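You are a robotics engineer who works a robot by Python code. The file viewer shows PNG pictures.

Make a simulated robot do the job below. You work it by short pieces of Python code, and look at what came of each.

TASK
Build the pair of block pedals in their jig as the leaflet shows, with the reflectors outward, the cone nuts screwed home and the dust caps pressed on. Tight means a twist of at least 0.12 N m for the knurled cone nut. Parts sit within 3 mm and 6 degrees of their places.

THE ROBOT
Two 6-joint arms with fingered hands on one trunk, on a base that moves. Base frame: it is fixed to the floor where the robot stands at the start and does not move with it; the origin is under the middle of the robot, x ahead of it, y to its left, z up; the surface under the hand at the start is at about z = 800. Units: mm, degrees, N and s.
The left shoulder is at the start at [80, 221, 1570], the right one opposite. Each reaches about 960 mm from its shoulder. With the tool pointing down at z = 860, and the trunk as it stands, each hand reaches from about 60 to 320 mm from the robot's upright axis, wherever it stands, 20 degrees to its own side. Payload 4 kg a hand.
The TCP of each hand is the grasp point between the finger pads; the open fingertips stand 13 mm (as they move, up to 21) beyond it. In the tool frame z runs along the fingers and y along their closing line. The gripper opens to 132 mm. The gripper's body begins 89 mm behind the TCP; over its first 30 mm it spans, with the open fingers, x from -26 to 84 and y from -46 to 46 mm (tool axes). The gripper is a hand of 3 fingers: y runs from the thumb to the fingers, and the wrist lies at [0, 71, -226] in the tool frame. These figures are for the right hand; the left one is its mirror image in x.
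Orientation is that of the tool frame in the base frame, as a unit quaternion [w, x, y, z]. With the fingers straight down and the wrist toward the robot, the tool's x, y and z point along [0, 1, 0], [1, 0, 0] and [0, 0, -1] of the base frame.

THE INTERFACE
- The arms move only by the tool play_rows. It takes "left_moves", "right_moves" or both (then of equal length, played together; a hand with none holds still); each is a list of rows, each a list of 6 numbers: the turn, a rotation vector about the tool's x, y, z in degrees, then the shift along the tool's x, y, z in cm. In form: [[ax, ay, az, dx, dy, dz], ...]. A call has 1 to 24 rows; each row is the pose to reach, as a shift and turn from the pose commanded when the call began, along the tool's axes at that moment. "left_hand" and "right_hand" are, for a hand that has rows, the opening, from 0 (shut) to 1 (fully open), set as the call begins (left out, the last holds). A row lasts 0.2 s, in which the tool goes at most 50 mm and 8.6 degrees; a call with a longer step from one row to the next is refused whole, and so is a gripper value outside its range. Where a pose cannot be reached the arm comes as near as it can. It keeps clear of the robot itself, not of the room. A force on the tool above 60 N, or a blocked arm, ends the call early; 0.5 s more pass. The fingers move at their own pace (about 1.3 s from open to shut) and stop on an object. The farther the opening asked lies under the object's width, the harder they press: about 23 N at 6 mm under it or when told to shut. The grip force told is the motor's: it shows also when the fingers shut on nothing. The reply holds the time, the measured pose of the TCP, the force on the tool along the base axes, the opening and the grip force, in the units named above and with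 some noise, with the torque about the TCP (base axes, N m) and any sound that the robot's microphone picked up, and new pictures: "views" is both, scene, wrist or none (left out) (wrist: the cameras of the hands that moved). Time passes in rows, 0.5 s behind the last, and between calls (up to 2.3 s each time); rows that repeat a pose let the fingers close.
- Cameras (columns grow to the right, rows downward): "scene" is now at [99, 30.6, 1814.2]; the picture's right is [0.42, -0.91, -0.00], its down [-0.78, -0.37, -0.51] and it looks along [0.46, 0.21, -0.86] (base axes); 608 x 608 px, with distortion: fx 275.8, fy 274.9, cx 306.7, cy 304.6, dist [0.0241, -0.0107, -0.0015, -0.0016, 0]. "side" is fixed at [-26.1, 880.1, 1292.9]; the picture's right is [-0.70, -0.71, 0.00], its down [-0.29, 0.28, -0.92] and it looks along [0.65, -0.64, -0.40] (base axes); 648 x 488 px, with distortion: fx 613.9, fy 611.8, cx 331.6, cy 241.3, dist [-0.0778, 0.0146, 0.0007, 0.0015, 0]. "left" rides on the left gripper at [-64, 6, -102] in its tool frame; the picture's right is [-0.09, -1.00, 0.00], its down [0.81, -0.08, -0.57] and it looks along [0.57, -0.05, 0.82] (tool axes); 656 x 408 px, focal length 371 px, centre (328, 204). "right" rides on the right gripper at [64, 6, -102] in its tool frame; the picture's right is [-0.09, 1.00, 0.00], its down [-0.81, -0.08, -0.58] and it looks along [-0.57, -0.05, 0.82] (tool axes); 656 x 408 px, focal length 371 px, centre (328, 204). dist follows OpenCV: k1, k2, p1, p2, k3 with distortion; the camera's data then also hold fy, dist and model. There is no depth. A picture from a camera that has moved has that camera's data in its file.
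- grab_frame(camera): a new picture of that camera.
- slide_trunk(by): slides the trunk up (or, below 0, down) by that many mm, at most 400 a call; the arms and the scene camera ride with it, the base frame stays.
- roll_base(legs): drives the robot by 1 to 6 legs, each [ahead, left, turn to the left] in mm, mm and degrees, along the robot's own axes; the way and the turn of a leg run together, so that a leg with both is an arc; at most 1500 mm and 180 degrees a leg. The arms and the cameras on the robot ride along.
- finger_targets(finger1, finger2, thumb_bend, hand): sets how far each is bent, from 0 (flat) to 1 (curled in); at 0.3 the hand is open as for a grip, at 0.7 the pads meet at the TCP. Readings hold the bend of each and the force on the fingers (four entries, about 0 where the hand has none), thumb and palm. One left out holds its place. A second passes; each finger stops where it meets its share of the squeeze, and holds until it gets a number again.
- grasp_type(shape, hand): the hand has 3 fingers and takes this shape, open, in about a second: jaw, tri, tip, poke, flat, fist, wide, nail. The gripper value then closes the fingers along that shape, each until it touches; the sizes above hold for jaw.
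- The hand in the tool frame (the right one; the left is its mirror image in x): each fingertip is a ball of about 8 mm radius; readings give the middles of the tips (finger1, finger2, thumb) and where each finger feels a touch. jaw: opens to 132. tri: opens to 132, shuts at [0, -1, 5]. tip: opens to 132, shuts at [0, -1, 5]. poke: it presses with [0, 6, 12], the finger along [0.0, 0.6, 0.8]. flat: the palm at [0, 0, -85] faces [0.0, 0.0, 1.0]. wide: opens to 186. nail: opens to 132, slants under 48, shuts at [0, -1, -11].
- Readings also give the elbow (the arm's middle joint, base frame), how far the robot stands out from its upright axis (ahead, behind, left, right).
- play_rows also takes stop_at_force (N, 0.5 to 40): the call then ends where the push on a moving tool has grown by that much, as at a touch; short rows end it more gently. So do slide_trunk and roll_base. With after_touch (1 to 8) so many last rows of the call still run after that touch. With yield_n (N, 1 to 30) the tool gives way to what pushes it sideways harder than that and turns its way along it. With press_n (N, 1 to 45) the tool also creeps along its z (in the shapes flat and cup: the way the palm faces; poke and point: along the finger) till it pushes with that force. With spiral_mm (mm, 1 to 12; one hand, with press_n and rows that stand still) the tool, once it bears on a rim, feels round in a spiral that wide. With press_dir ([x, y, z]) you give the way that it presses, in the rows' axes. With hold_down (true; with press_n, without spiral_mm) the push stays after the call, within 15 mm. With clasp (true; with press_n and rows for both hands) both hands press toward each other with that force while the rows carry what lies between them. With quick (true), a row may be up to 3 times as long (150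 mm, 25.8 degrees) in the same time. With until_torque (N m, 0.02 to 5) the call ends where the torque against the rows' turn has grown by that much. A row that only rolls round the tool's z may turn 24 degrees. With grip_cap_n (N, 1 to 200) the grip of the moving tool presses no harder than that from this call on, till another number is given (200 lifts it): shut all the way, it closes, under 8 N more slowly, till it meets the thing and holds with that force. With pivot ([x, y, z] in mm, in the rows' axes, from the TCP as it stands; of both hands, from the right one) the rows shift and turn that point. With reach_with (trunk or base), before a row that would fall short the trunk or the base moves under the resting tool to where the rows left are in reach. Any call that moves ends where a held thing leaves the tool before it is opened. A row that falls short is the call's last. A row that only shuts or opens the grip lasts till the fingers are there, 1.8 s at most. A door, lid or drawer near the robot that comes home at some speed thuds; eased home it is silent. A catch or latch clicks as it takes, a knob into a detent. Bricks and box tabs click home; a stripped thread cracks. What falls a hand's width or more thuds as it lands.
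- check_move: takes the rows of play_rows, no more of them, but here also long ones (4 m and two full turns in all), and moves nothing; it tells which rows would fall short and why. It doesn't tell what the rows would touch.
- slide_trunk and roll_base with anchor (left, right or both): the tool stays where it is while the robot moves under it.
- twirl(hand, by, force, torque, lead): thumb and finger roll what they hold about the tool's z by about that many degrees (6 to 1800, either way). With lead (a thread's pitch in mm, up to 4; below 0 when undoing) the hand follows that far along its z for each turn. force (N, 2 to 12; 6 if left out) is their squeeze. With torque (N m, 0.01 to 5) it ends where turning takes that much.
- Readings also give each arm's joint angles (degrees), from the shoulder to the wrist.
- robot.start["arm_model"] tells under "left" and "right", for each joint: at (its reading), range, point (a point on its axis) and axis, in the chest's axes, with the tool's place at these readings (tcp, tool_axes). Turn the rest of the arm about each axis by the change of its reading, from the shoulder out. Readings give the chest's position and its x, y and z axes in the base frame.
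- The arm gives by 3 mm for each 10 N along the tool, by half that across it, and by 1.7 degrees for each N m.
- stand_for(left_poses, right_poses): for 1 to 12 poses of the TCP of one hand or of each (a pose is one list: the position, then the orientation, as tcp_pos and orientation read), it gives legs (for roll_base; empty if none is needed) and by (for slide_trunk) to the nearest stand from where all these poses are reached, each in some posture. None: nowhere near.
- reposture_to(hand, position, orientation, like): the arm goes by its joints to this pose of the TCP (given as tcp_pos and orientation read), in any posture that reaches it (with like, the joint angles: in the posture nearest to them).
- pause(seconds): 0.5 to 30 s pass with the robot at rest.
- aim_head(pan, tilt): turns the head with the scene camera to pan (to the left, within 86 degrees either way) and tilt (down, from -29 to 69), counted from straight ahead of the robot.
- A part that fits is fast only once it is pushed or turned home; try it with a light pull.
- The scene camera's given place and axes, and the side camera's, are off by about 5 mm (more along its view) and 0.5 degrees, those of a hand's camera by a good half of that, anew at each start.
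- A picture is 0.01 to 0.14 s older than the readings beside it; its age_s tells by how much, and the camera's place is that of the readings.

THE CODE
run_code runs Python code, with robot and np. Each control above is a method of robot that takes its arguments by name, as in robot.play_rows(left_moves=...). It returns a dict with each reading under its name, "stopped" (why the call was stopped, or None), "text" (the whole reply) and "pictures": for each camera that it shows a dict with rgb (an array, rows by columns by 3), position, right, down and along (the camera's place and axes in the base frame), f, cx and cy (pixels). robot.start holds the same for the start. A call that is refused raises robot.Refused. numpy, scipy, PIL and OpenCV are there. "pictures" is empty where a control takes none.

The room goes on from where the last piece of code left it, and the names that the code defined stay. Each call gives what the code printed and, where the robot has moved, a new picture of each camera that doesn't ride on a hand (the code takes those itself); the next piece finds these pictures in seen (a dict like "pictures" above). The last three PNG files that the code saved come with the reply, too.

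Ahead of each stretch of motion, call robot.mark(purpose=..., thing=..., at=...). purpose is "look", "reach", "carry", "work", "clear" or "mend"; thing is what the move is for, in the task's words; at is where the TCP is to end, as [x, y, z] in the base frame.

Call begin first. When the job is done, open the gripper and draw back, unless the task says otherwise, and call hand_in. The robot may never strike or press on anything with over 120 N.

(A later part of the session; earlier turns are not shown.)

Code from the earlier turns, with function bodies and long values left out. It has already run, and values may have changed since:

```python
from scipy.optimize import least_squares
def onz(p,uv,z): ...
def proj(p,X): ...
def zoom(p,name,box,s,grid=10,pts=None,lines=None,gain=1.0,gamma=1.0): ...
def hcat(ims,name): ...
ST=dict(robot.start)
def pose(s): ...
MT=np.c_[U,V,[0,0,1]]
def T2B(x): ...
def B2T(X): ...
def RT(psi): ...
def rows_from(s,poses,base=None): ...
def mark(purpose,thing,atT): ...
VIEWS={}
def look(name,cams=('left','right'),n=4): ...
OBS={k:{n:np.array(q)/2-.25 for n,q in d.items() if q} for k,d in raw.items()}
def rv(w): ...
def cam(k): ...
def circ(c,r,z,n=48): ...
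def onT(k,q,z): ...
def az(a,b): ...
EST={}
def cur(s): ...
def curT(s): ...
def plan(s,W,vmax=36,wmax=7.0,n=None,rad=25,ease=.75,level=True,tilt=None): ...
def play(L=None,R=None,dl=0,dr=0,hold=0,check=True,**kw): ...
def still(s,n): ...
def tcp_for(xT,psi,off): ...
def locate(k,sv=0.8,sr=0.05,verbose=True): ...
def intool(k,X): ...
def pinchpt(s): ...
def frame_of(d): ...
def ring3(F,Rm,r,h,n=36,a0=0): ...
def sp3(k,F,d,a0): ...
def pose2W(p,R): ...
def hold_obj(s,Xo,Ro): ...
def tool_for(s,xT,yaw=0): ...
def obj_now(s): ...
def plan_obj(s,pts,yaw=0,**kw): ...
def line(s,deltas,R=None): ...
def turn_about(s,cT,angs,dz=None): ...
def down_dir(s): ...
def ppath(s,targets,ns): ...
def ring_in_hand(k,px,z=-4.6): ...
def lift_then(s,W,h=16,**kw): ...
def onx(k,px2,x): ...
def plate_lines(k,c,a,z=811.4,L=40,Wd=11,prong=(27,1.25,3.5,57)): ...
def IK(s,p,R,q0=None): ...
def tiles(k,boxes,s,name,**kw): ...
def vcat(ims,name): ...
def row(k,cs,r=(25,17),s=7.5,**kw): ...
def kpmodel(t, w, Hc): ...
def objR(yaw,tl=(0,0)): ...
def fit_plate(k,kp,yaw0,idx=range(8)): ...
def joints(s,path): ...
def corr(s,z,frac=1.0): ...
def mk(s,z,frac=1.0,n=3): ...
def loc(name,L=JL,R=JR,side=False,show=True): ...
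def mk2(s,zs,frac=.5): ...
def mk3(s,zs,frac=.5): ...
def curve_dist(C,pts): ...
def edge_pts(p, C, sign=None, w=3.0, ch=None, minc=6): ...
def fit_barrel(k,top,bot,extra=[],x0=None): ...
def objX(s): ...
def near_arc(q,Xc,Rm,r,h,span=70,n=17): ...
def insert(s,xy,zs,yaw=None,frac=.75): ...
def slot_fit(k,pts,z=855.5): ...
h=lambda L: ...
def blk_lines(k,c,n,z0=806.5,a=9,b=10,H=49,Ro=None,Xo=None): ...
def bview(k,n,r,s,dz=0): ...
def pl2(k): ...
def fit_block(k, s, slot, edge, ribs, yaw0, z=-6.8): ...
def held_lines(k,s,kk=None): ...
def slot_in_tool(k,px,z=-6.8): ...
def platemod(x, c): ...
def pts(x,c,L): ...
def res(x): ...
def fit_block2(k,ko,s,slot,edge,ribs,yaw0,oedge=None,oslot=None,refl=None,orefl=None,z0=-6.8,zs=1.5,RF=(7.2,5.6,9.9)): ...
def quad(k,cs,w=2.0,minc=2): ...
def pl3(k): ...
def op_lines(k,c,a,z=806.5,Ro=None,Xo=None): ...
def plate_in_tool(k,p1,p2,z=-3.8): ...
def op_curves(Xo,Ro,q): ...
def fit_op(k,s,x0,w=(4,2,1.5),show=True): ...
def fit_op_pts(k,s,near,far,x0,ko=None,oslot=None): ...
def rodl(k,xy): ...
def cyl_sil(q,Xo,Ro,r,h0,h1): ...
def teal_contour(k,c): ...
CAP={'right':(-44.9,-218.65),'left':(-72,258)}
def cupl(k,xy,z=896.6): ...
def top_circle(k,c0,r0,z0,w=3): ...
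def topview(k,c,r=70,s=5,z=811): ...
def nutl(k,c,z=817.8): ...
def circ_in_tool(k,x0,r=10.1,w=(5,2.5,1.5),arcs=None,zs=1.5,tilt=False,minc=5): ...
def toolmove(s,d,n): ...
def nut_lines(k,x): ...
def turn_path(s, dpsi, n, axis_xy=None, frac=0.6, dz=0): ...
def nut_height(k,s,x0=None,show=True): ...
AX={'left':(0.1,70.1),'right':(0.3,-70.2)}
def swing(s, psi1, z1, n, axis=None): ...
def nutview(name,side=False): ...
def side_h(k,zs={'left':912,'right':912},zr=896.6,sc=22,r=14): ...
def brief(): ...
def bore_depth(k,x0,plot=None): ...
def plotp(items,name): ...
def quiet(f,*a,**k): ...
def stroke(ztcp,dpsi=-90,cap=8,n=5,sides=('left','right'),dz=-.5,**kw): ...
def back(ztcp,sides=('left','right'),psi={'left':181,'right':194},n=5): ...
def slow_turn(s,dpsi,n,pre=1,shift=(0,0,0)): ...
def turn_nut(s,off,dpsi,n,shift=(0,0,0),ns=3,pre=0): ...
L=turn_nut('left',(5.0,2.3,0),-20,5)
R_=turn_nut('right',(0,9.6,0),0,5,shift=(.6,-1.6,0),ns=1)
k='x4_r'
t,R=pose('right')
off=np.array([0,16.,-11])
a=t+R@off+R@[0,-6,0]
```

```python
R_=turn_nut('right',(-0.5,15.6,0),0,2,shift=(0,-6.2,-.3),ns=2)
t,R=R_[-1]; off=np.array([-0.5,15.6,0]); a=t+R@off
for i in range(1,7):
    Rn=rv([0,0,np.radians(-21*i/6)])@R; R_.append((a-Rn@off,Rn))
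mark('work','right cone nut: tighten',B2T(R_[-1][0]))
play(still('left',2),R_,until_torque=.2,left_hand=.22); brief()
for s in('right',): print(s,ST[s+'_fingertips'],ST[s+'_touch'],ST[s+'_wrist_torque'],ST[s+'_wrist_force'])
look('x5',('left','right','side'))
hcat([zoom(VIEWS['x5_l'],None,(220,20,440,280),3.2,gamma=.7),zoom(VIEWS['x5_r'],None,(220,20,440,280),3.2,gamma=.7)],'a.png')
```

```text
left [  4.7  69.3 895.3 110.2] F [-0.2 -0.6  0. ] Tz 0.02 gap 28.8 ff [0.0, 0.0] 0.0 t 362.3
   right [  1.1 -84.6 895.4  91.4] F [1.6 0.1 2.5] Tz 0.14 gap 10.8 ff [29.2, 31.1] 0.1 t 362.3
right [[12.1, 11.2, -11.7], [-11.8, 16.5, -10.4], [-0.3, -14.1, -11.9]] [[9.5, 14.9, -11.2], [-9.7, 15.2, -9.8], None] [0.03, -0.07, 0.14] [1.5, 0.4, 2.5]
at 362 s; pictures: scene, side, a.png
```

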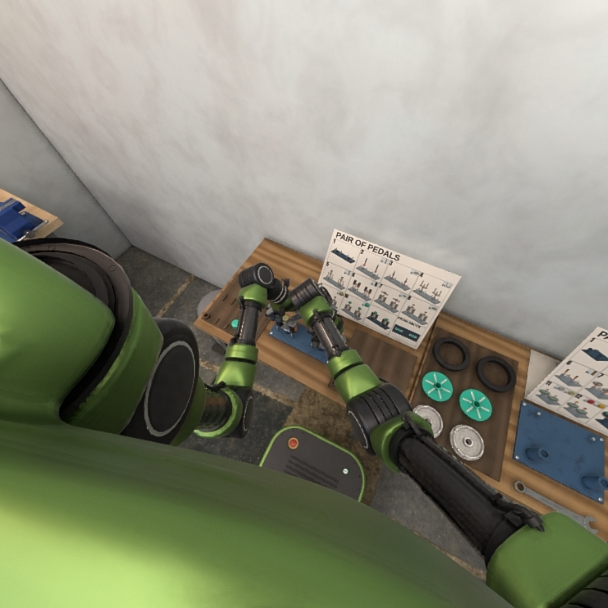

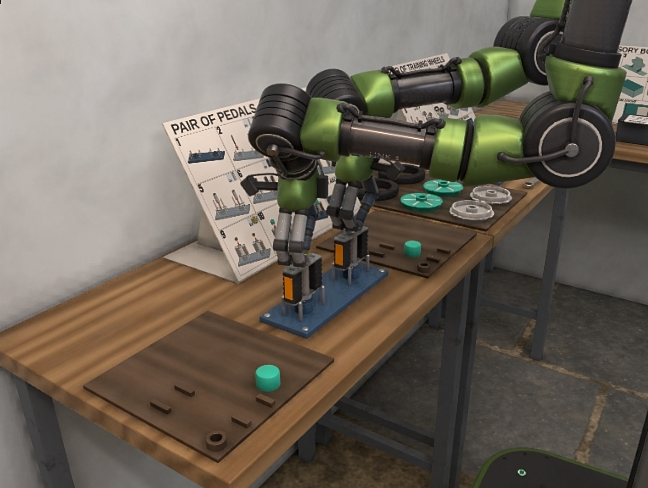

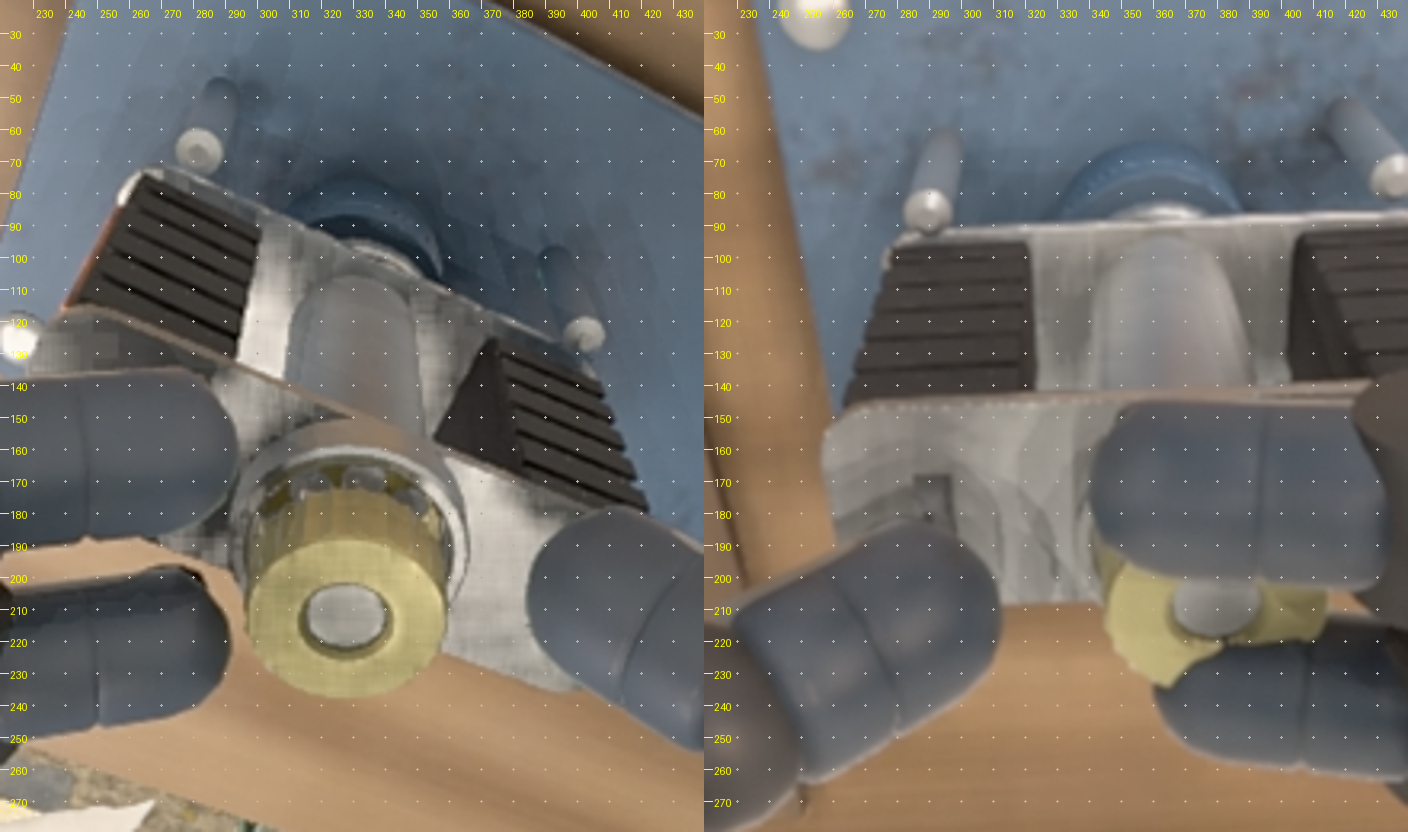

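```python
Tq=[];Fs=[]
for i in range(8):
    r=robot.grab_frame(camera='right'); 
    if 'right_wrist_torque' in r: Tq.append(r['right_wrist_torque']+r['left_wrist_torque']); Fs.append(r['right_wrist_force']+r['left_wrist_force'])
print(r['text'][:300]); print(np.array(Tq)); print(np.array(Fs))
t,R=pose('right'); off=np.array([0,13.5,0]); a=t+R@off
for d in(-5,-10,-20,-30):
    Rn=rv([0,0,np.radians(d)])@R; print(d,robot.check_move(right_moves=rows_from('right',[(a-Rn@off,Rn)],(t,R)))['text'][:330].replace('\n',' '))
print(ST['right_joint angles'],ST['trunk travel left (down, up)'])
print([ (j['range']) for j in robot.start['arm_model']['right']['joints']] if 'joints' in robot.start['arm_model']['right'] else robot.start['arm_model']['right'].keys())
```

```text
taken
[]
[]
-5 right hand would fall short: row 1 (row 1: joint 5 at its end (1 is at the shoulder); short by 2.0 mm and 4.0 degrees; the last pose is in reach with the trunk moved by 50.0 mm; with reach_with the robot looks for a place from which the rows are in reach) right fingertips at the last pose, as now bent (base frame): [[624.0, 187.
-10 right hand would fall short: row 1 (row 1: joint 5 at its end (1 is at the shoulder); short by 3.0 mm and 9.0 degrees; the last pose is in reach with the trunk moved by 50.0 mm; with reach_with the robot looks for a place from which the rows are in reach) right fingertips at the last pose, as now bent (base frame): [[624.0, 188.
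-20 right hand would fall short: row 1 (row 1: joint 5 at its end (1 is at the shoulder); short by 5.0 mm and 19.0 degrees; the last pose is in reach with the trunk moved by 50.0 mm; with reach_with the robot looks for a place from which the rows are in reach) right fingertips at the last pose, as now bent (base frame): [[623.0, 190
-30 right hand would fall short: row 1 (row 1: joint 5 at its end (1 is at the shoulder); short by 7.0 mm and 30.0 degrees; the last pose is in reach with the trunk moved by 50.0 mm; with reach_with the robot looks for a place from which the rows are in reach) right fingertips at the last pose, as now bent (base frame): [[623.0, 192
[-49.1, 29.6, 0.0, 56.0, -27.1, -115.3, -44.4] [-746.0, 94.0]
dict_keys(['at', 'range', 'point', 'axis', 'slides', 'tcp', 'tool_axes'])
at 362 s; pictures: scene, side
```

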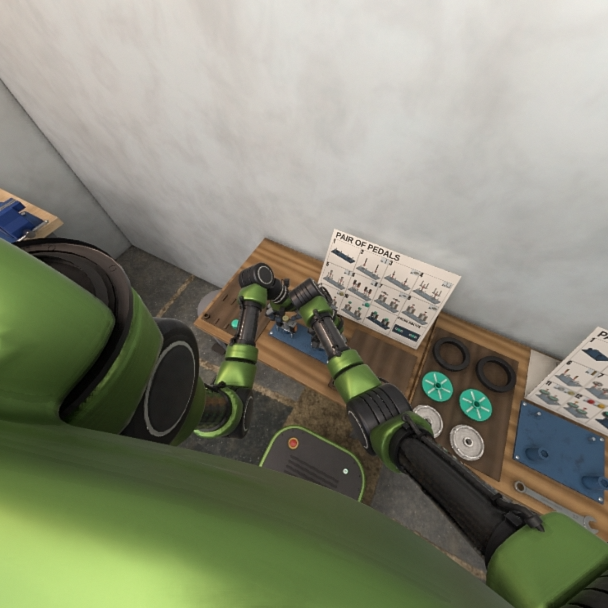

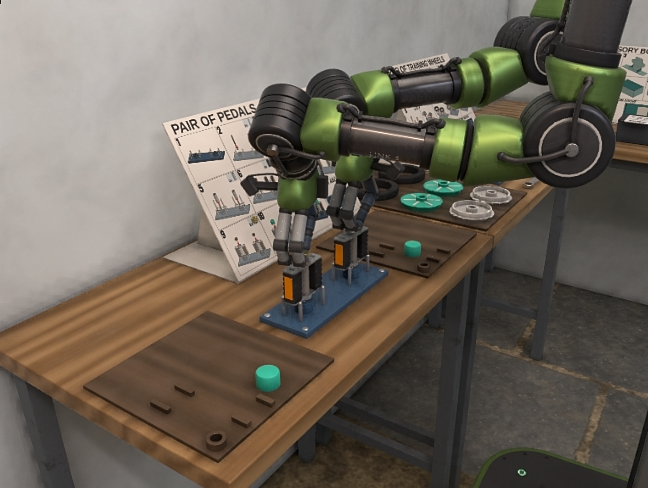

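```python
R_=line('right',[(0,2*i,0) for i in range(1,7)])
mark('mend','right cone nut: draw the wedged fingers off',B2T(R_[-1][0]))
play(None,R_,stop_at_force=7); brief()
for s in('right',): print(s,ST[s+'_fingertips'],ST[s+'_touch'],ST[s+'_wrist_torque'],ST[s+'_wrist_force'])
loc('x6',None,['pRrn','pRln','pLrn','sRf','sRn'],show=False,side=True); k='x6_r'
hcat([zoom(VIEWS[k],None,(220,20,480,280),3.4,gamma=.7,lines=[proj(cam(k),circ(AX['right'],10.1,908.9))]),zoom(VIEWS['x6_side'],None,(315,215,385,295),10,gamma=.7)],'a.png')
```

```text
left [  4.8  69.1 895.3 110.2] F [ 0.3  0.5 -1.1] Tz 0.01 gap 28.8 ff [0.1, 0.1] 0.1 t 364.1
   right [ -0.3 -74.5 894.5  91.5] F [ 2.1 -3.4  3.7] Tz 0.18 gap 9.5 ff [29.7, 32.9] 0.1 t 364.1
right [[11.7, 12.5, -11.1], [-11.2, 11.4, -10.9], [-0.3, -14.1, -11.9]] [[10.1, 12.4, -11.0], [-9.2, 10.6, -10.1], None] [0.03, 0.07, 0.18] [2.8, -2.9, 3.7]
x6_r tool [  1.1  -74.14 894.85] | reading-vision [-1.35 -0.34 -0.35] camdata-vision [ 0.3  -0.42 -0.09] rot [ 0.01 -0.   -0.01] 
   res {'pRrn': (-0.7, 0.0), 'pRln': (0.2, -0.0), 'pLrn': (-0.2, 0.2), 'sRf': (3.0, 0.9), 'sRn': (0.1, -2.7)}
at 364 s; pictures: scene, side, a.png
```

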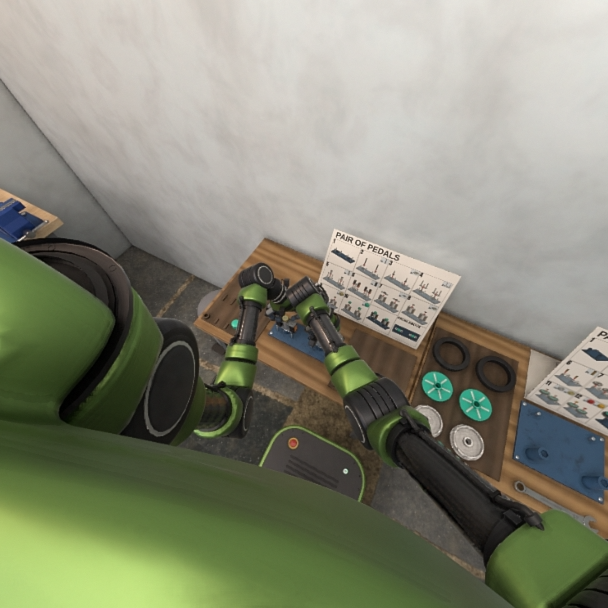

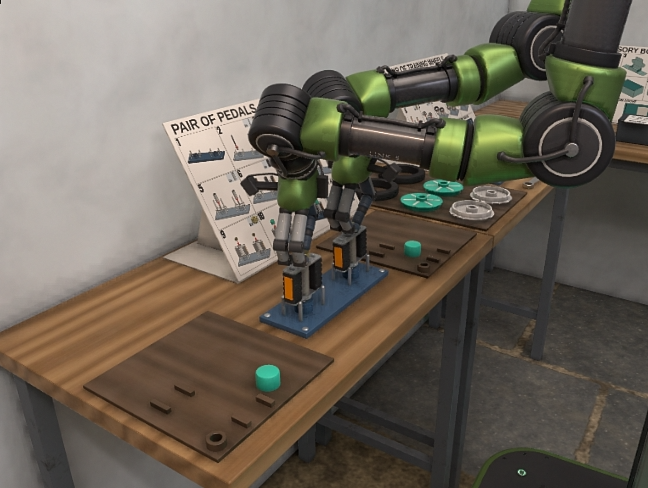

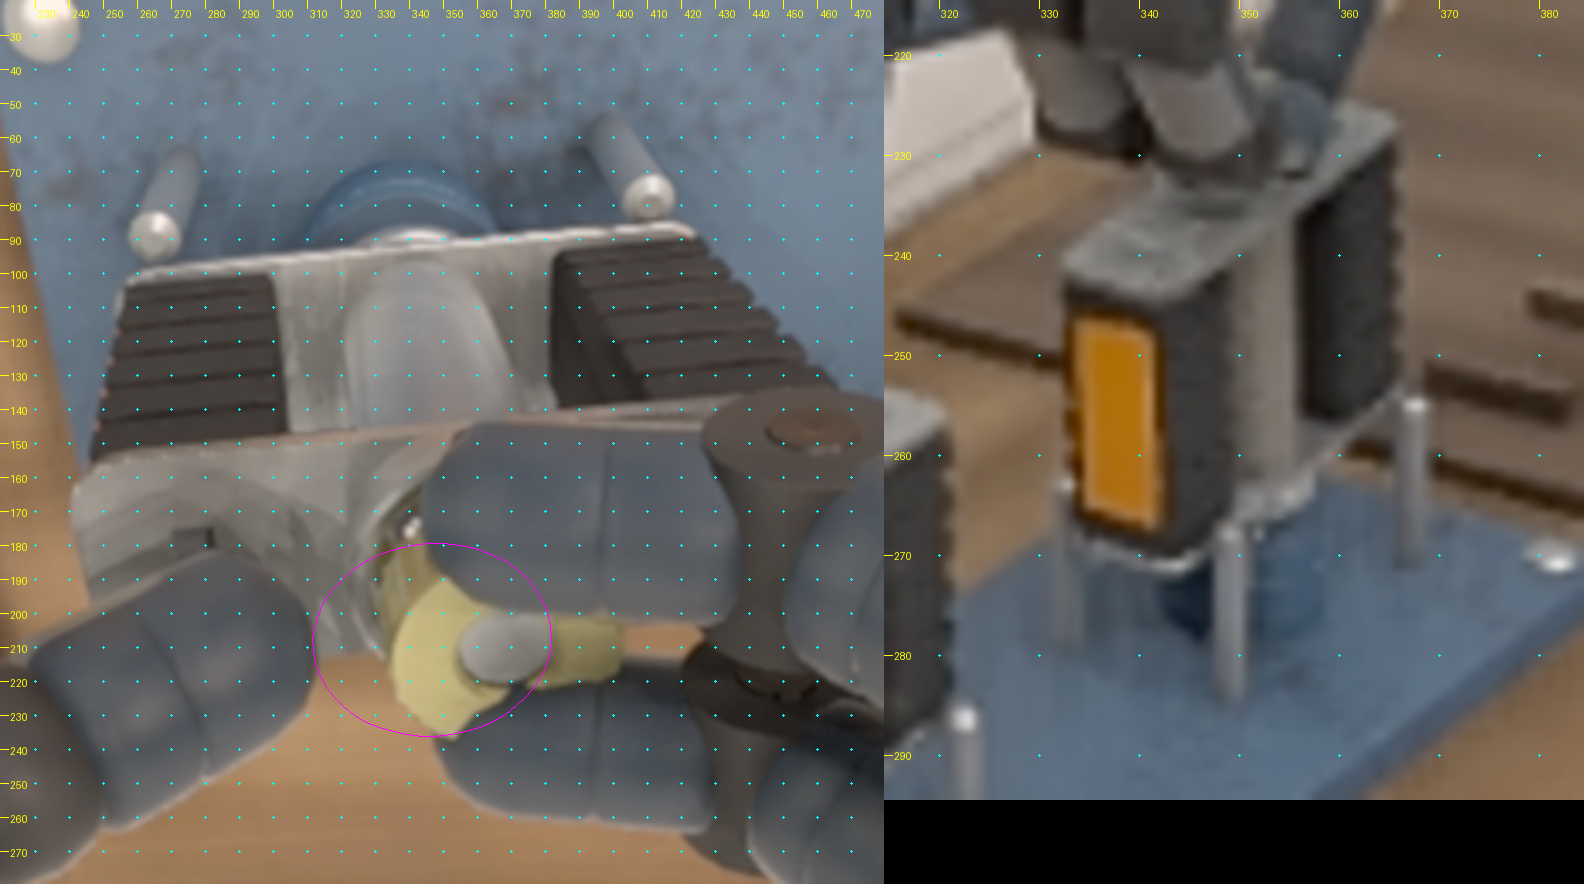

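```python
R_=line('right',[(0,1.75*i,0) for i in range(1,5)])
mark('mend','right cone nut: draw the wedged fingers off',B2T(R_[-1][0]))
play(None,R_,stop_at_force=7); brief()
for s in('right',): print(s,ST[s+'_fingertips'],ST[s+'_touch'],ST[s+'_wrist_torque'],ST[s+'_wrist_force'],ST['right_joint angles'])
loc('x7',None,['pRrn','pRln','pLrn','sRf','sRn'],show=False,side=True); k='x7_r'
hcat([zoom(VIEWS[k],None,(220,20,480,280),3.4,gamma=.7,lines=[proj(cam(k),circ(AX['right'],10.1,908.9))]),zoom(VIEWS['x7_side'],None,(315,215,385,295),10,gamma=.7)],'a.png')
```

```text
left [  4.8  69.2 895.4 110.2] F [-0.7  0.7  0. ] Tz -0.03 gap 28.8 ff [0.0, 0.0] 0.0 t 365.6
   right [  0.2 -66.6 894.2  91.4] F [-0.5 -1.1  2.1] Tz 0.01 gap 11.3 ff [3.1, 0.0] 2.4 t 365.6
right [[12.0, 15.7, -9.0], [-12.0, 13.5, -11.1], [-0.6, -15.4, -10.9]] [[9.3, 10.7, -6.7], None, [1.7, -8.7, -9.7]] [0.0, 0.01, 0.01] [-0.2, -1.2, 2.1] [-50.1, 33.1, 0.0, 50.3, -25.7, -113.9, -42.4]
x7_r tool [  0.7  -66.42 894.9 ] | reading-vision [-0.45 -0.18 -0.7 ] camdata-vision [ 0.22 -1.64 -0.04] rot [ 0.03  0.02 -0.02] 
   res {'pRrn': (-0.7, 0.3), 'pRln': (-0.1, 0.3), 'pLrn': (0.1, 0.2), 'sRf': (6.4, -0.3), 'sRn': (0.2, -2.5)}
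at 366 s; pictures: scene, side, a.png
```

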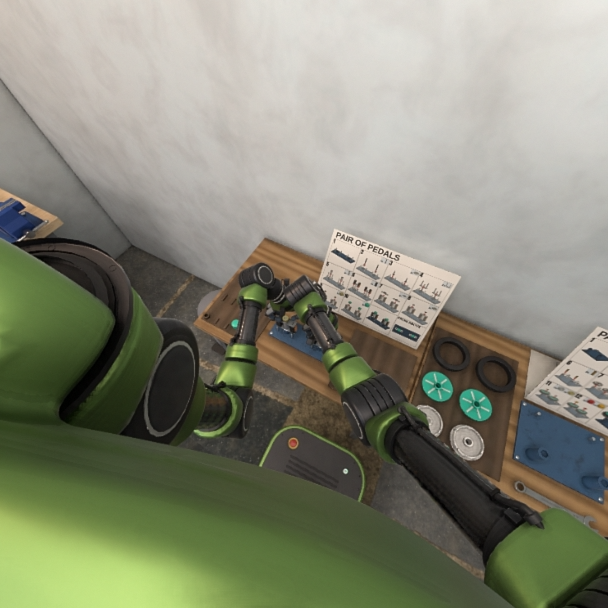

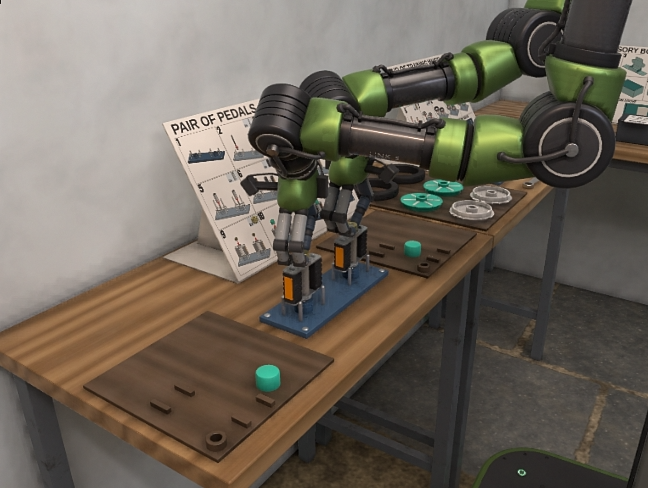

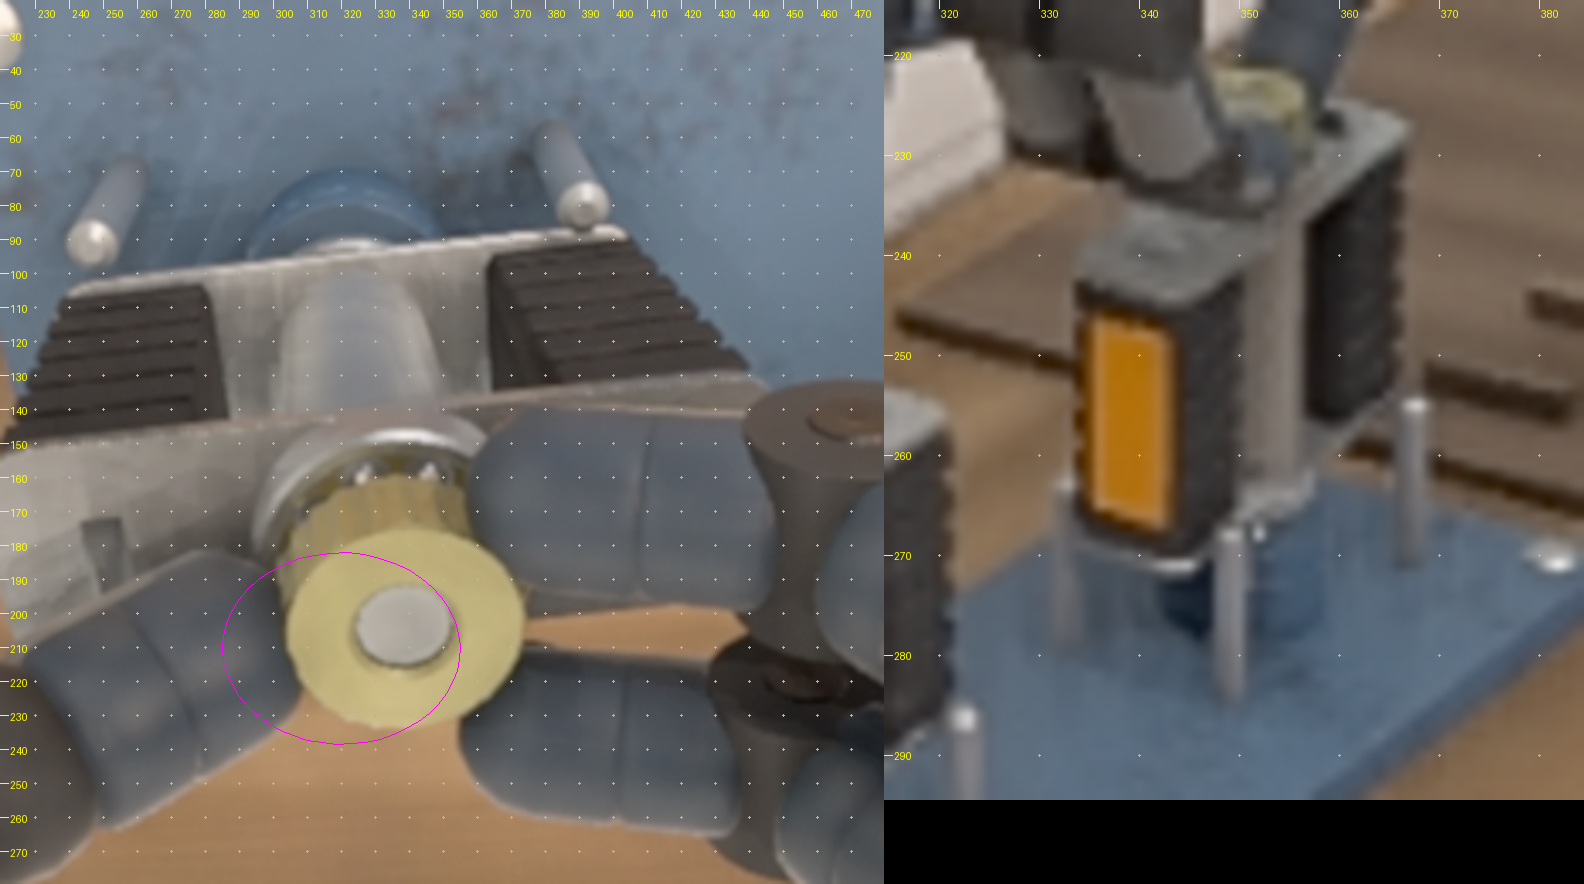

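```python
loc('x8',['pLlf','pLrf','sLf','pRlf'],['pRrn','pRln','pLrn'],show=True,side=True)
for s,k,px in(('left','x8_l',(327,213)),('right','x8_r',(338,204))):
    x,C=circ_in_tool(k,slot_in_tool(k,px,z=-14),w=(5,3,1.5),zs=3); t,R=cam(k)['tool']; print(s,'nut top',B2T(t+R@x[:3]),curT(s))
print(CAP)
q=cam('x8_side')
print('left cap top from side',B2T(onz(q,(267.5,371.5),826.3)),'right',B2T(onz(q,(412,244.5),826.3)))
hcat([zoom(VIEWS['x8_side'],None,(240,350,300,410),10),zoom(VIEWS['x8_side'],None,(390,225,435,270),13)],'a.png')
```

```text
x8_l tool [  4.02  69.05 894.78] | reading-vision [0.76 0.12 0.62] camdata-vision [ 1.42 -0.34 -1.43] rot [0.   0.   0.05] 
   res {'pLlf': (0.0, 0.5), 'pLrf': (-1.2, 0.1), 'pRlf': (1.0, -0.7)}
x8_r tool [  0.68 -66.57 895.28] | reading-vision [-0.44 -0.03 -1.08] camdata-vision [ 0.23 -1.5  -0.42] rot [ 0.    0.   -0.01] 
   res {'pRrn': (-0.1, -0.1), 'pRln': (0.2, 0.1), 'pLrn': (0.0, 0.0)}
x8_l [  6.08   2.36 -12.74  -0.    -0.  ] rms 0.45
left nut top [ -2.5   69.1  907.51] [  4.02  69.05 894.78 110.19]
x8_r [  1.87   1.91 -13.87   0.    -0.  ] rms 0.62
right nut top [ -1.25 -64.79 909.16] [  0.68 -66.57 895.28  91.45]
{'right': (-44.9, -218.65), 'left': (np.float64(-70.42583844641739), np.float64(242.89729965434765))}
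left cap top from side [-72.28 248.07 826.3 ] right [ -46.96 -212.59  826.3 ]
at 366 s; pictures: m.png, a.png
```

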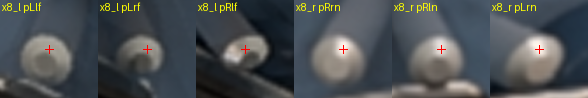

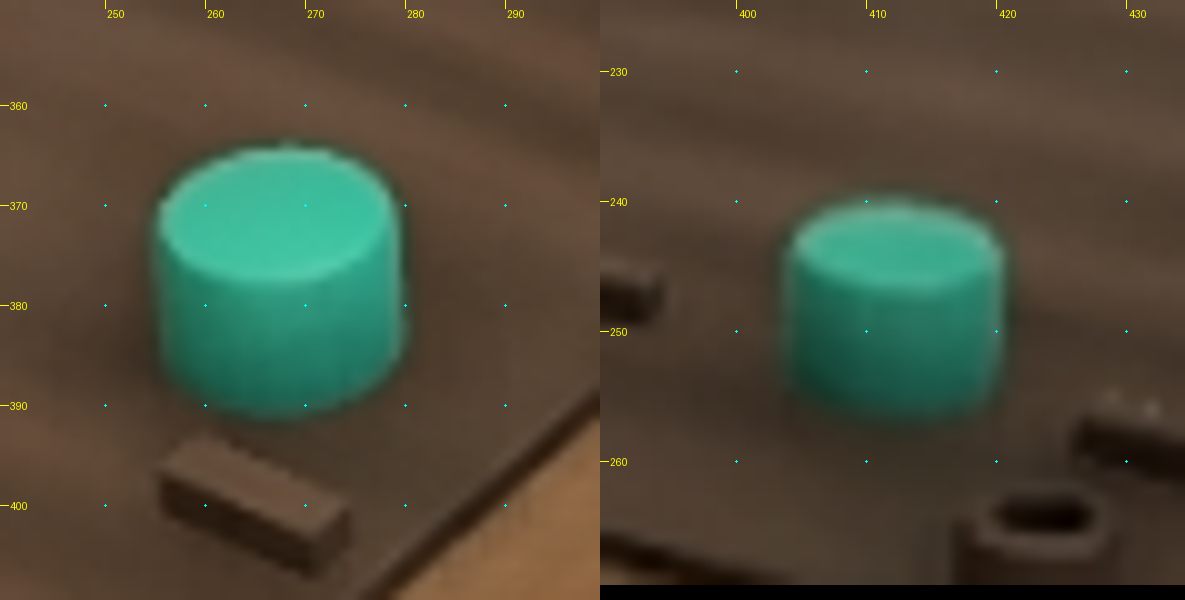

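```python
CAP['left']=(-71.5,245.)
cl=curT('left'); g=tcp_for([*CAP['left'],840],180,(0,1.5,0))
L=plan('left',[[cl[0],cl[1],930,cl[3]+4],[-35,170,930,150],[g[0],g[1],880,178],g],rad=30)
t,R=cur('right'); c=curT('right'); off=np.array([1.87,1.9,0]); a0=t+R@off; a1=T2B([-1.25,-64.8,895.2]); off1=np.array([4.3,2.0,0]); n=7; R_=still('right',1)
for i in range(1,n+1):
    w=i/n; w=w-0.25*np.sin(2*np.pi*w)/(2*np.pi); Rn=RT(c[3]+(138-c[3])*w); R_.append((a0+(a1-a0)*w-Rn@(off+(off1-off)*w),Rn))
print(len(L),len(R_))
mark('reach','left dust cap (right hand: new grip on its cone nut)',g)
play(L,R_,left_hand=.32,right_hand=.21); brief()
loc('x9',None,['pRrn','pRln','pLrn','sRn','sRf','sLn'],show=True,side=True); look('x9',('left',))
k='x9_r'; x,C=circ_in_tool(k,intool(k,T2B([-1.25,-64.8,908.9])),w=(7,3,1.5),zs=3); t,R=cam(k)['tool']; print('nut top',B2T(t+R@x[:3]),curT('right'))
hcat([zoom(VIEWS['x9_l'],None,(100,0,556,408),2,grid=20,gamma=.8),zoom(VIEWS[k],None,(220,20,440,280),3.14,gamma=.7,lines=[C])],'a.png')
```

```text
14 8
   left [-68.9 242.8 840.8 179.8] F [0.7 0.7 0.3] Tz -0.04 gap 42.1 ff [0.0, 0.0] 0.1 t 369.0
   right [  3.2 -63.3 894.4 137.8] F [ 0.8  0.3 -0.5] Tz -0.03 gap 29.2 ff [0.0, 0.1] 0.0 t 369.0
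x9_r tool [  2.73 -62.53 893.08] | reading-vision [ 0.5  -0.73  1.32] camdata-vision [ 0.27 -0.69  0.31] rot [ 0.01  0.01 -0.12] 
   res {'pRrn': (0.3, 0.3), 'pRln': (0.2, -0.6), 'pLrn': (-1.6, 3.5), 'sRf': (0.0, -1.1), 'sLn': (0.0, 0.1)}
x9_r [  5.74  -0.34 -17.76  -0.     0.  ] rms 0.77
nut top [ -0.96 -67.05 910.82] [  2.73 -62.53 893.08 137.62]
at 369 s; pictures: scene, side, m.png, a.png
```

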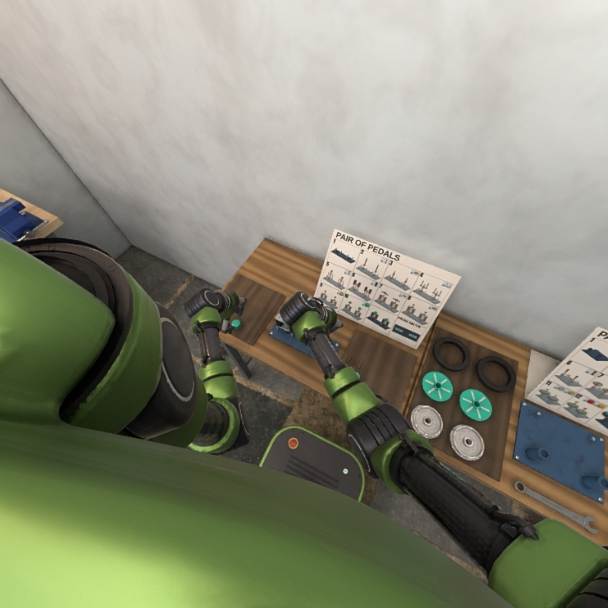

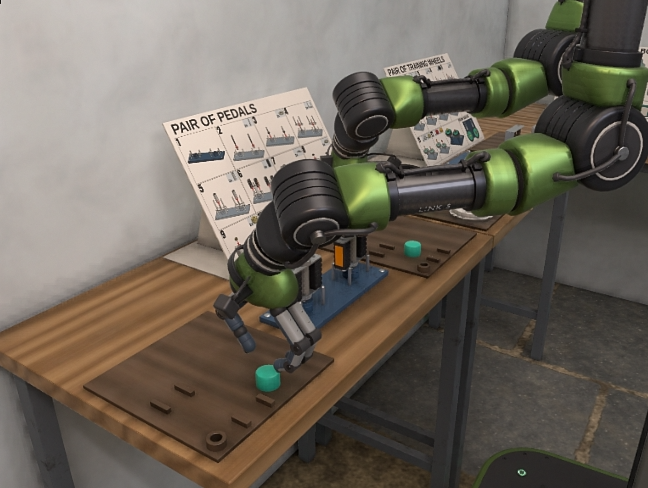

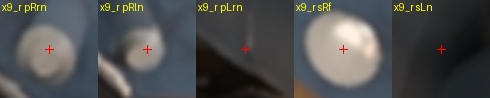

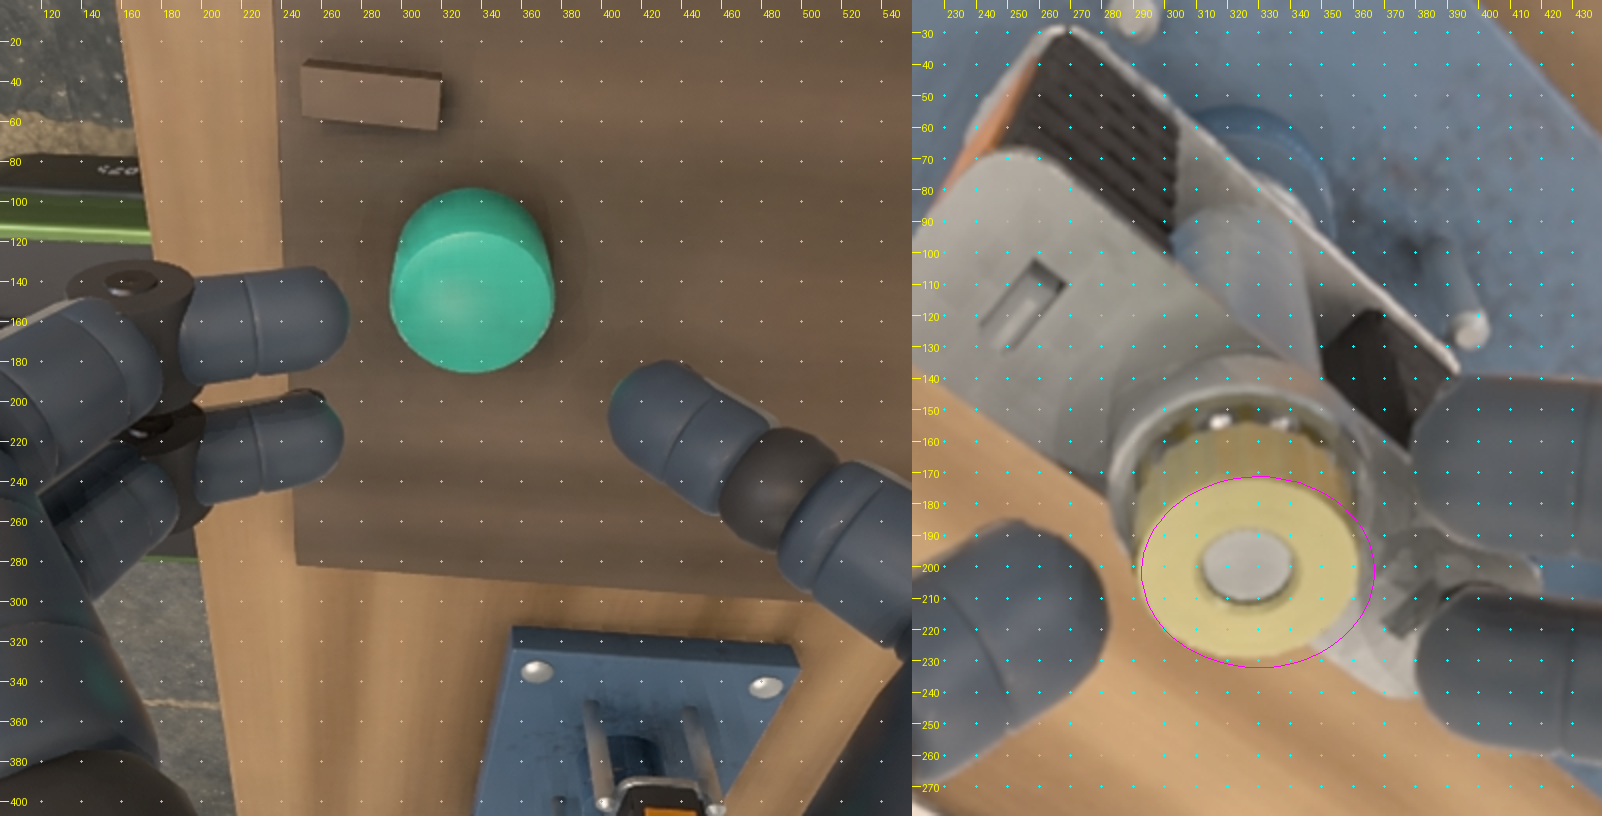

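```python
k='x9_r'
for n_ in('pLrn','sLn'): OBS[k].pop(n_,None)
locate(k)
x,C=circ_in_tool(k,slot_in_tool(k,(326.5,200),z=-14.5),w=(3,2,1.5),zs=3); t,R=cam(k)['tool']; print('nut top',B2T(t+R@x[:3]),curT('right')); NUTR=x[:3].copy()
def cap_fit(k,px,r=None,h=None,z0=None,x0=None,tilt=False):
    q=cam(k); E=teal_contour(k,px); t,R=q['tool']
    def sil(p):
        Ro=MT@rv(np.radians([p[5],p[6],0])); return cyl_sil(q,T2B(p[:3]),Ro,p[3],0,p[4])
    X=onT(k,px,826) if x0 is None else x0
    p0=np.array([X[0],X[1],806.5,15,19.8,0,0]); 
    f=lambda p:np.r_[curve_dist(sil(p),E),(p[2]-806.5)/(z0 or .01),(p[3]-15)/(r or .01),(p[4]-19.8)/(h or .01),p[5:]/.01]
    s_=least_squares(f,p0,loss='soft_l1',f_scale=.7); print(k,np.round(s_.x,2),'rms',np.sqrt(np.mean(s_.fun**2)).round(2)); return s_.x,sil(s_.x)
k='x9_l'
p,S=cap_fit(k,(335,150),r=2,h=2)
p2,S2=cap_fit(k,(335,150),z0=3,h=1)
t,R=cam(k)['tool']; print('tool(cam)',B2T(t),'cap in tool',intool(k,T2B(p[:3])),intool(k,T2B(p2[:3])))
hcat([zoom(VIEWS[k],None,(280,80,390,200),6.5,lines=[S]),zoom(VIEWS['x9_r'],None,(270,130,390,250),6.5,gamma=.7,lines=[C])],'a.png')
```

```text
x9_r tool [  2.54 -62.54 893.03] | reading-vision [ 0.69 -0.72  1.37] camdata-vision [ 0.46 -0.68  0.36] rot [-0.01  0.01 -0.02] 
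   res {'pRrn': (0.2, 0.7), 'pRln': (-0.0, -0.1), 'sRf': (-0.1, -0.9)}
x9_r [  2.58  -1.54 -12.52   0.     0.  ] rms 0.4
nut top [  1.9  -65.51 905.53] [  2.54 -62.54 893.03 137.72]
x9_l [-69.8  245.75 806.5   15.05  19.78   0.     0.  ] rms 0.55
x9_l [-69.81 246.01 807.1   15.    19.8    0.     0.  ] rms 0.54
tool(cam) [-69.21 242.99 840.97] cap in tool [-2.79  0.42 34.47] [-3.05  0.44 33.87]
at 369 s; pictures: a.png
```

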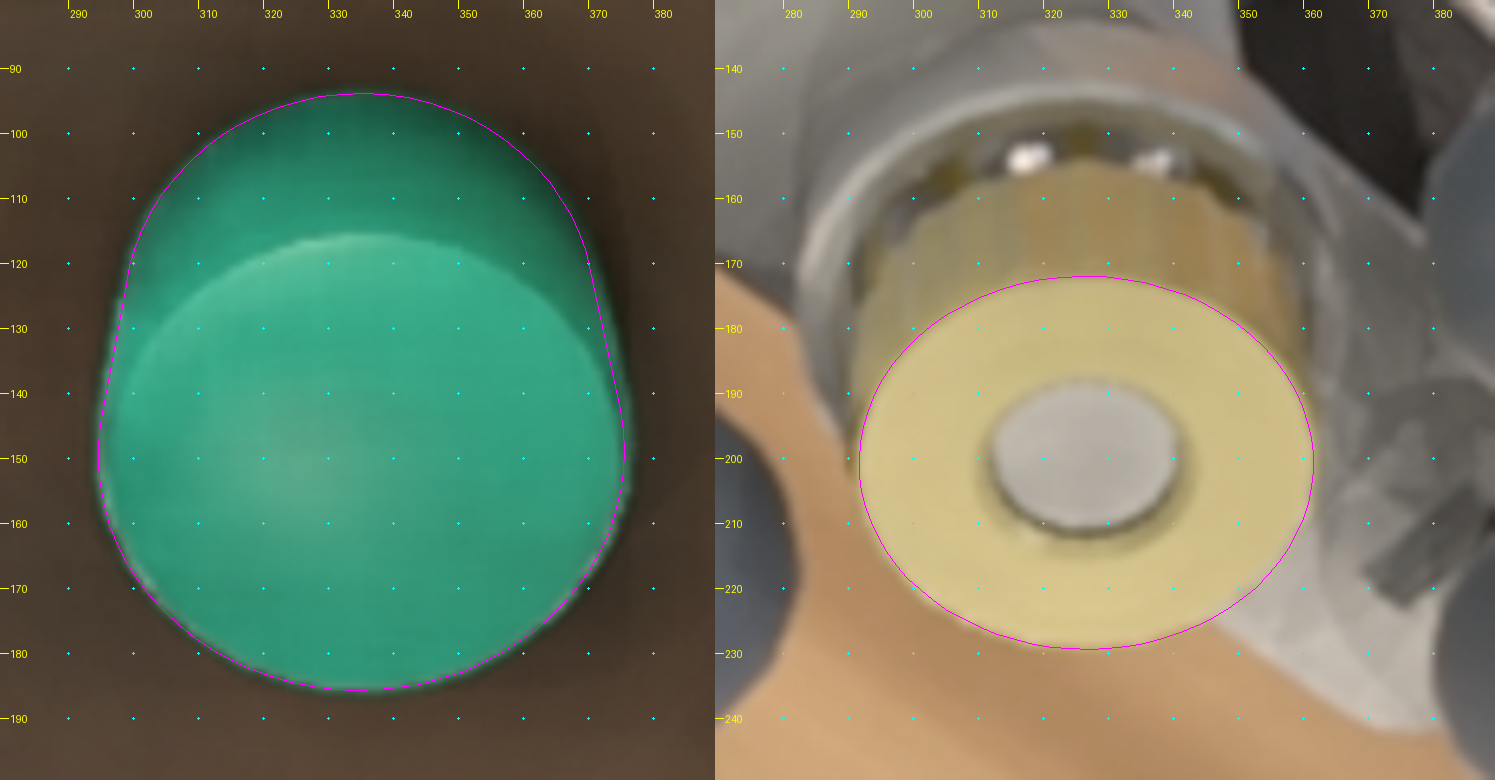

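```python
CAP['left']=(-69.8,245.75)
t,R=cam('x9_l')['tool']; EST['left']=(ST['time_s'],t,R); EST.pop('right',None)
g=tcp_for([*CAP['left'],808.9],180,(0.8,1.0,0))
L=plan('left',[[g[0],g[1],828,180],g],n=4,rad=8)
t,R=cur('right'); R_=[(t+R@np.array([0,-3.2,-.5])*w,R) for w in(.5,1)]
mark('reach','left dust cap',g)
play(L,R_); brief()
look('y0',('left','right'))
k='y0_r'; x,C=circ_in_tool(k,NUTR+[0,3,0],w=(4,2,1.5),zs=3)
hcat([zoom(VIEWS['y0_l'],None,(220,100,440,300),3.8,gamma=.8),zoom(VIEWS[k],None,(230,100,430,300),3.8,gamma=.7,lines=[C])],'a.png')
```

```text
left [-69.3 246.6 807.4 180. ] F [-0.4 -0.2  0. ] Tz -0.02 gap 42.1 ff [0.0, 0.1] 0.0 t 370.1
   right [  3.7 -64.6 895.  137.8] F [ 0.5 -0.1  0.1] Tz 0.0 gap 29.2 ff [0.0, 0.0] 0.0 t 370.1
y0_r [  2.11   1.76 -11.97   0.     0.  ] rms 0.46
at 370 s; pictures: scene, side, a.png
```

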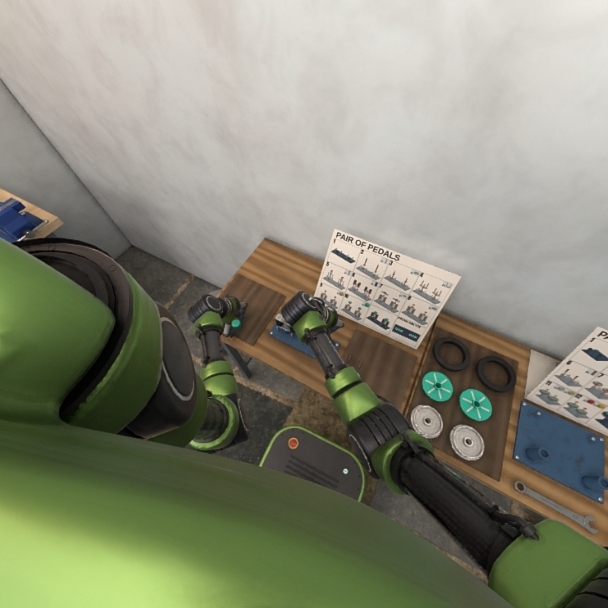

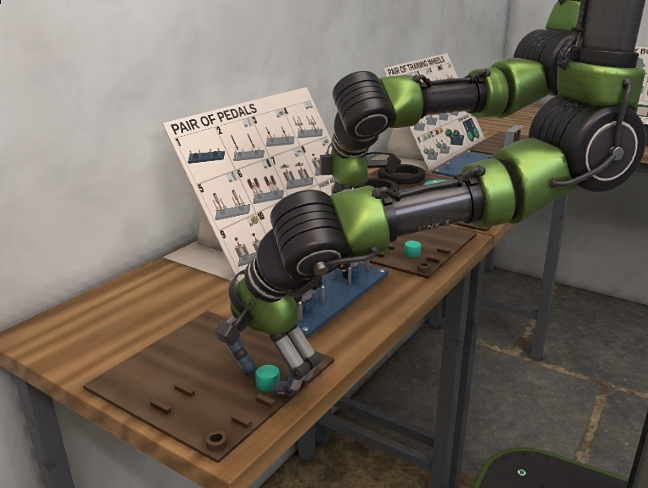

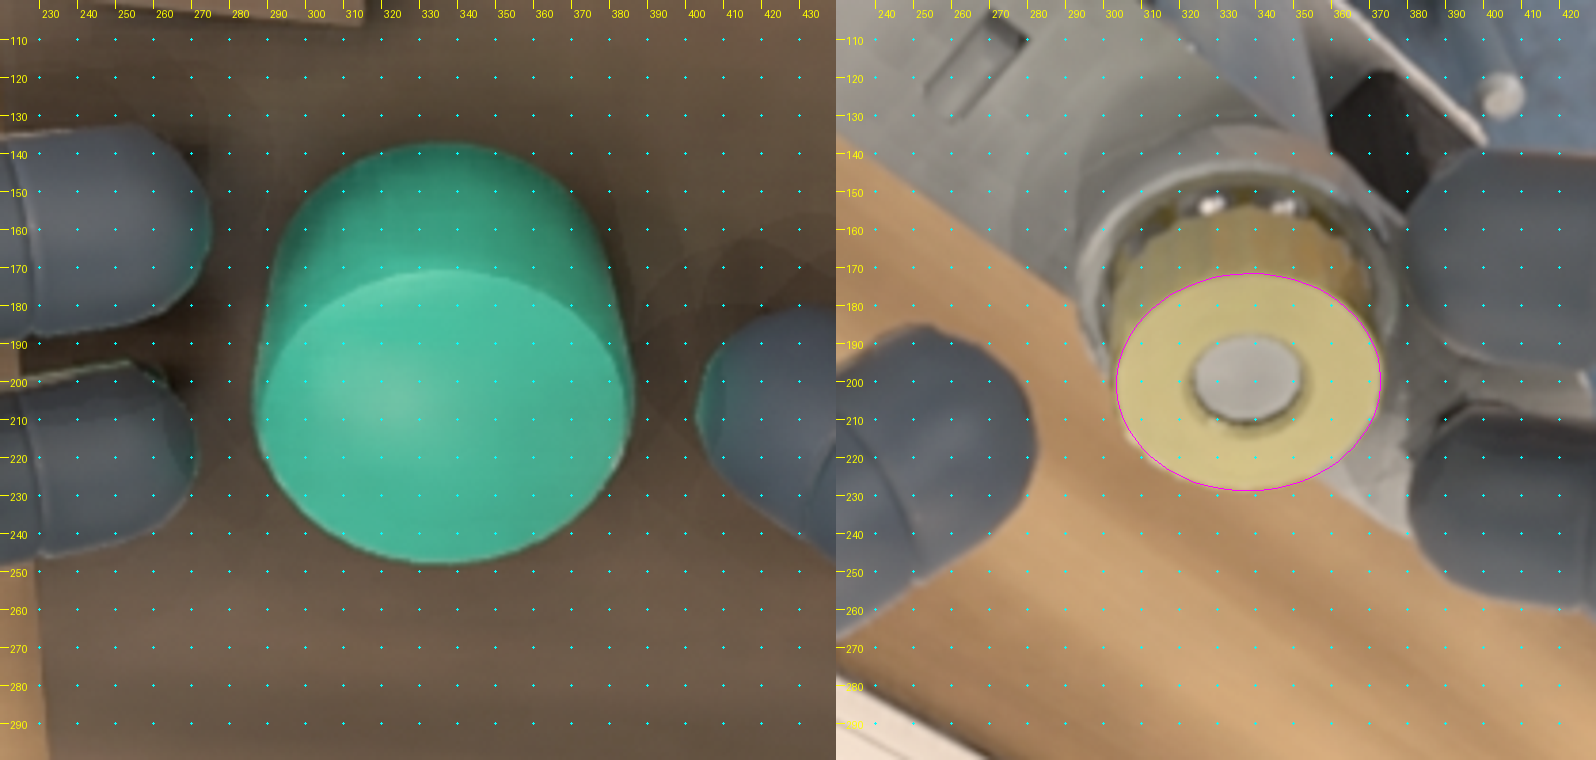

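```python
R_=turn_nut('right',(3.6,1.8,0),-40,8,shift=(-.6,-3.8,0),ns=3,pre=2)
mark('work','right cone nut: tighten',B2T(R_[-1][0]))
play(None,R_,right_hand=0,grip_cap_n=17,until_torque=.18); brief()
for s in('right',): print(s,ST[s+'_fingertips'],ST[s+'_touch'],ST[s+'_wrist_torque'],ST[s+'_wrist_force'])
loc('y1',None,['pRrn','pRln','sRf'],show=False,side=True); k='y1_r'
hcat([zoom(VIEWS[k],None,(220,20,480,280),3.4,gamma=.7,lines=[proj(cam(k),circ(AX['right'],10.1,908.9))]),zoom(VIEWS['y1_side'],None,(315,215,385,295),10,gamma=.7)],'a.png')
```

```text
>> ['stopped in row 9 (right hand): the torque grew by the amount asked; the commanded pose is now the measured one']
   left [-69.2 247.1 807.4 180. ] F [ 0.2 -0.8  0.8] Tz 0.02 gap 42.1 ff [0.0, 0.0] 0.0 t 372.9
   right [  3.7 -70.  895.8 114.3] F [ 0.6 -0.5 -0.2] Tz 0.09 gap 7.8 ff [13.7, 0.7] 13.4 t 372.9
right [[11.4, 16.3, -10.7], [-12.6, 0.3, -14.5], [0.1, -12.8, -14.7]] [[9.1, 11.8, -11.7], [-3.7, 3.7, -14.4], [2.9, -7.4, -12.7]] [-0.02, 0.06, 0.09] [0.7, -0.4, -0.2]
y1_r tool [  4.41 -69.5  894.54] | reading-vision [-0.72 -0.52  1.26] camdata-vision [-0.28 -0.1   0.57] rot [ 0.01 -0.02  0.  ] 
   res {'pRrn': (0.5, -1.1), 'pRln': (-0.9, 0.1), 'sRf': (0.1, 6.3)}
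at 373 s; pictures: scene, side, a.png
```

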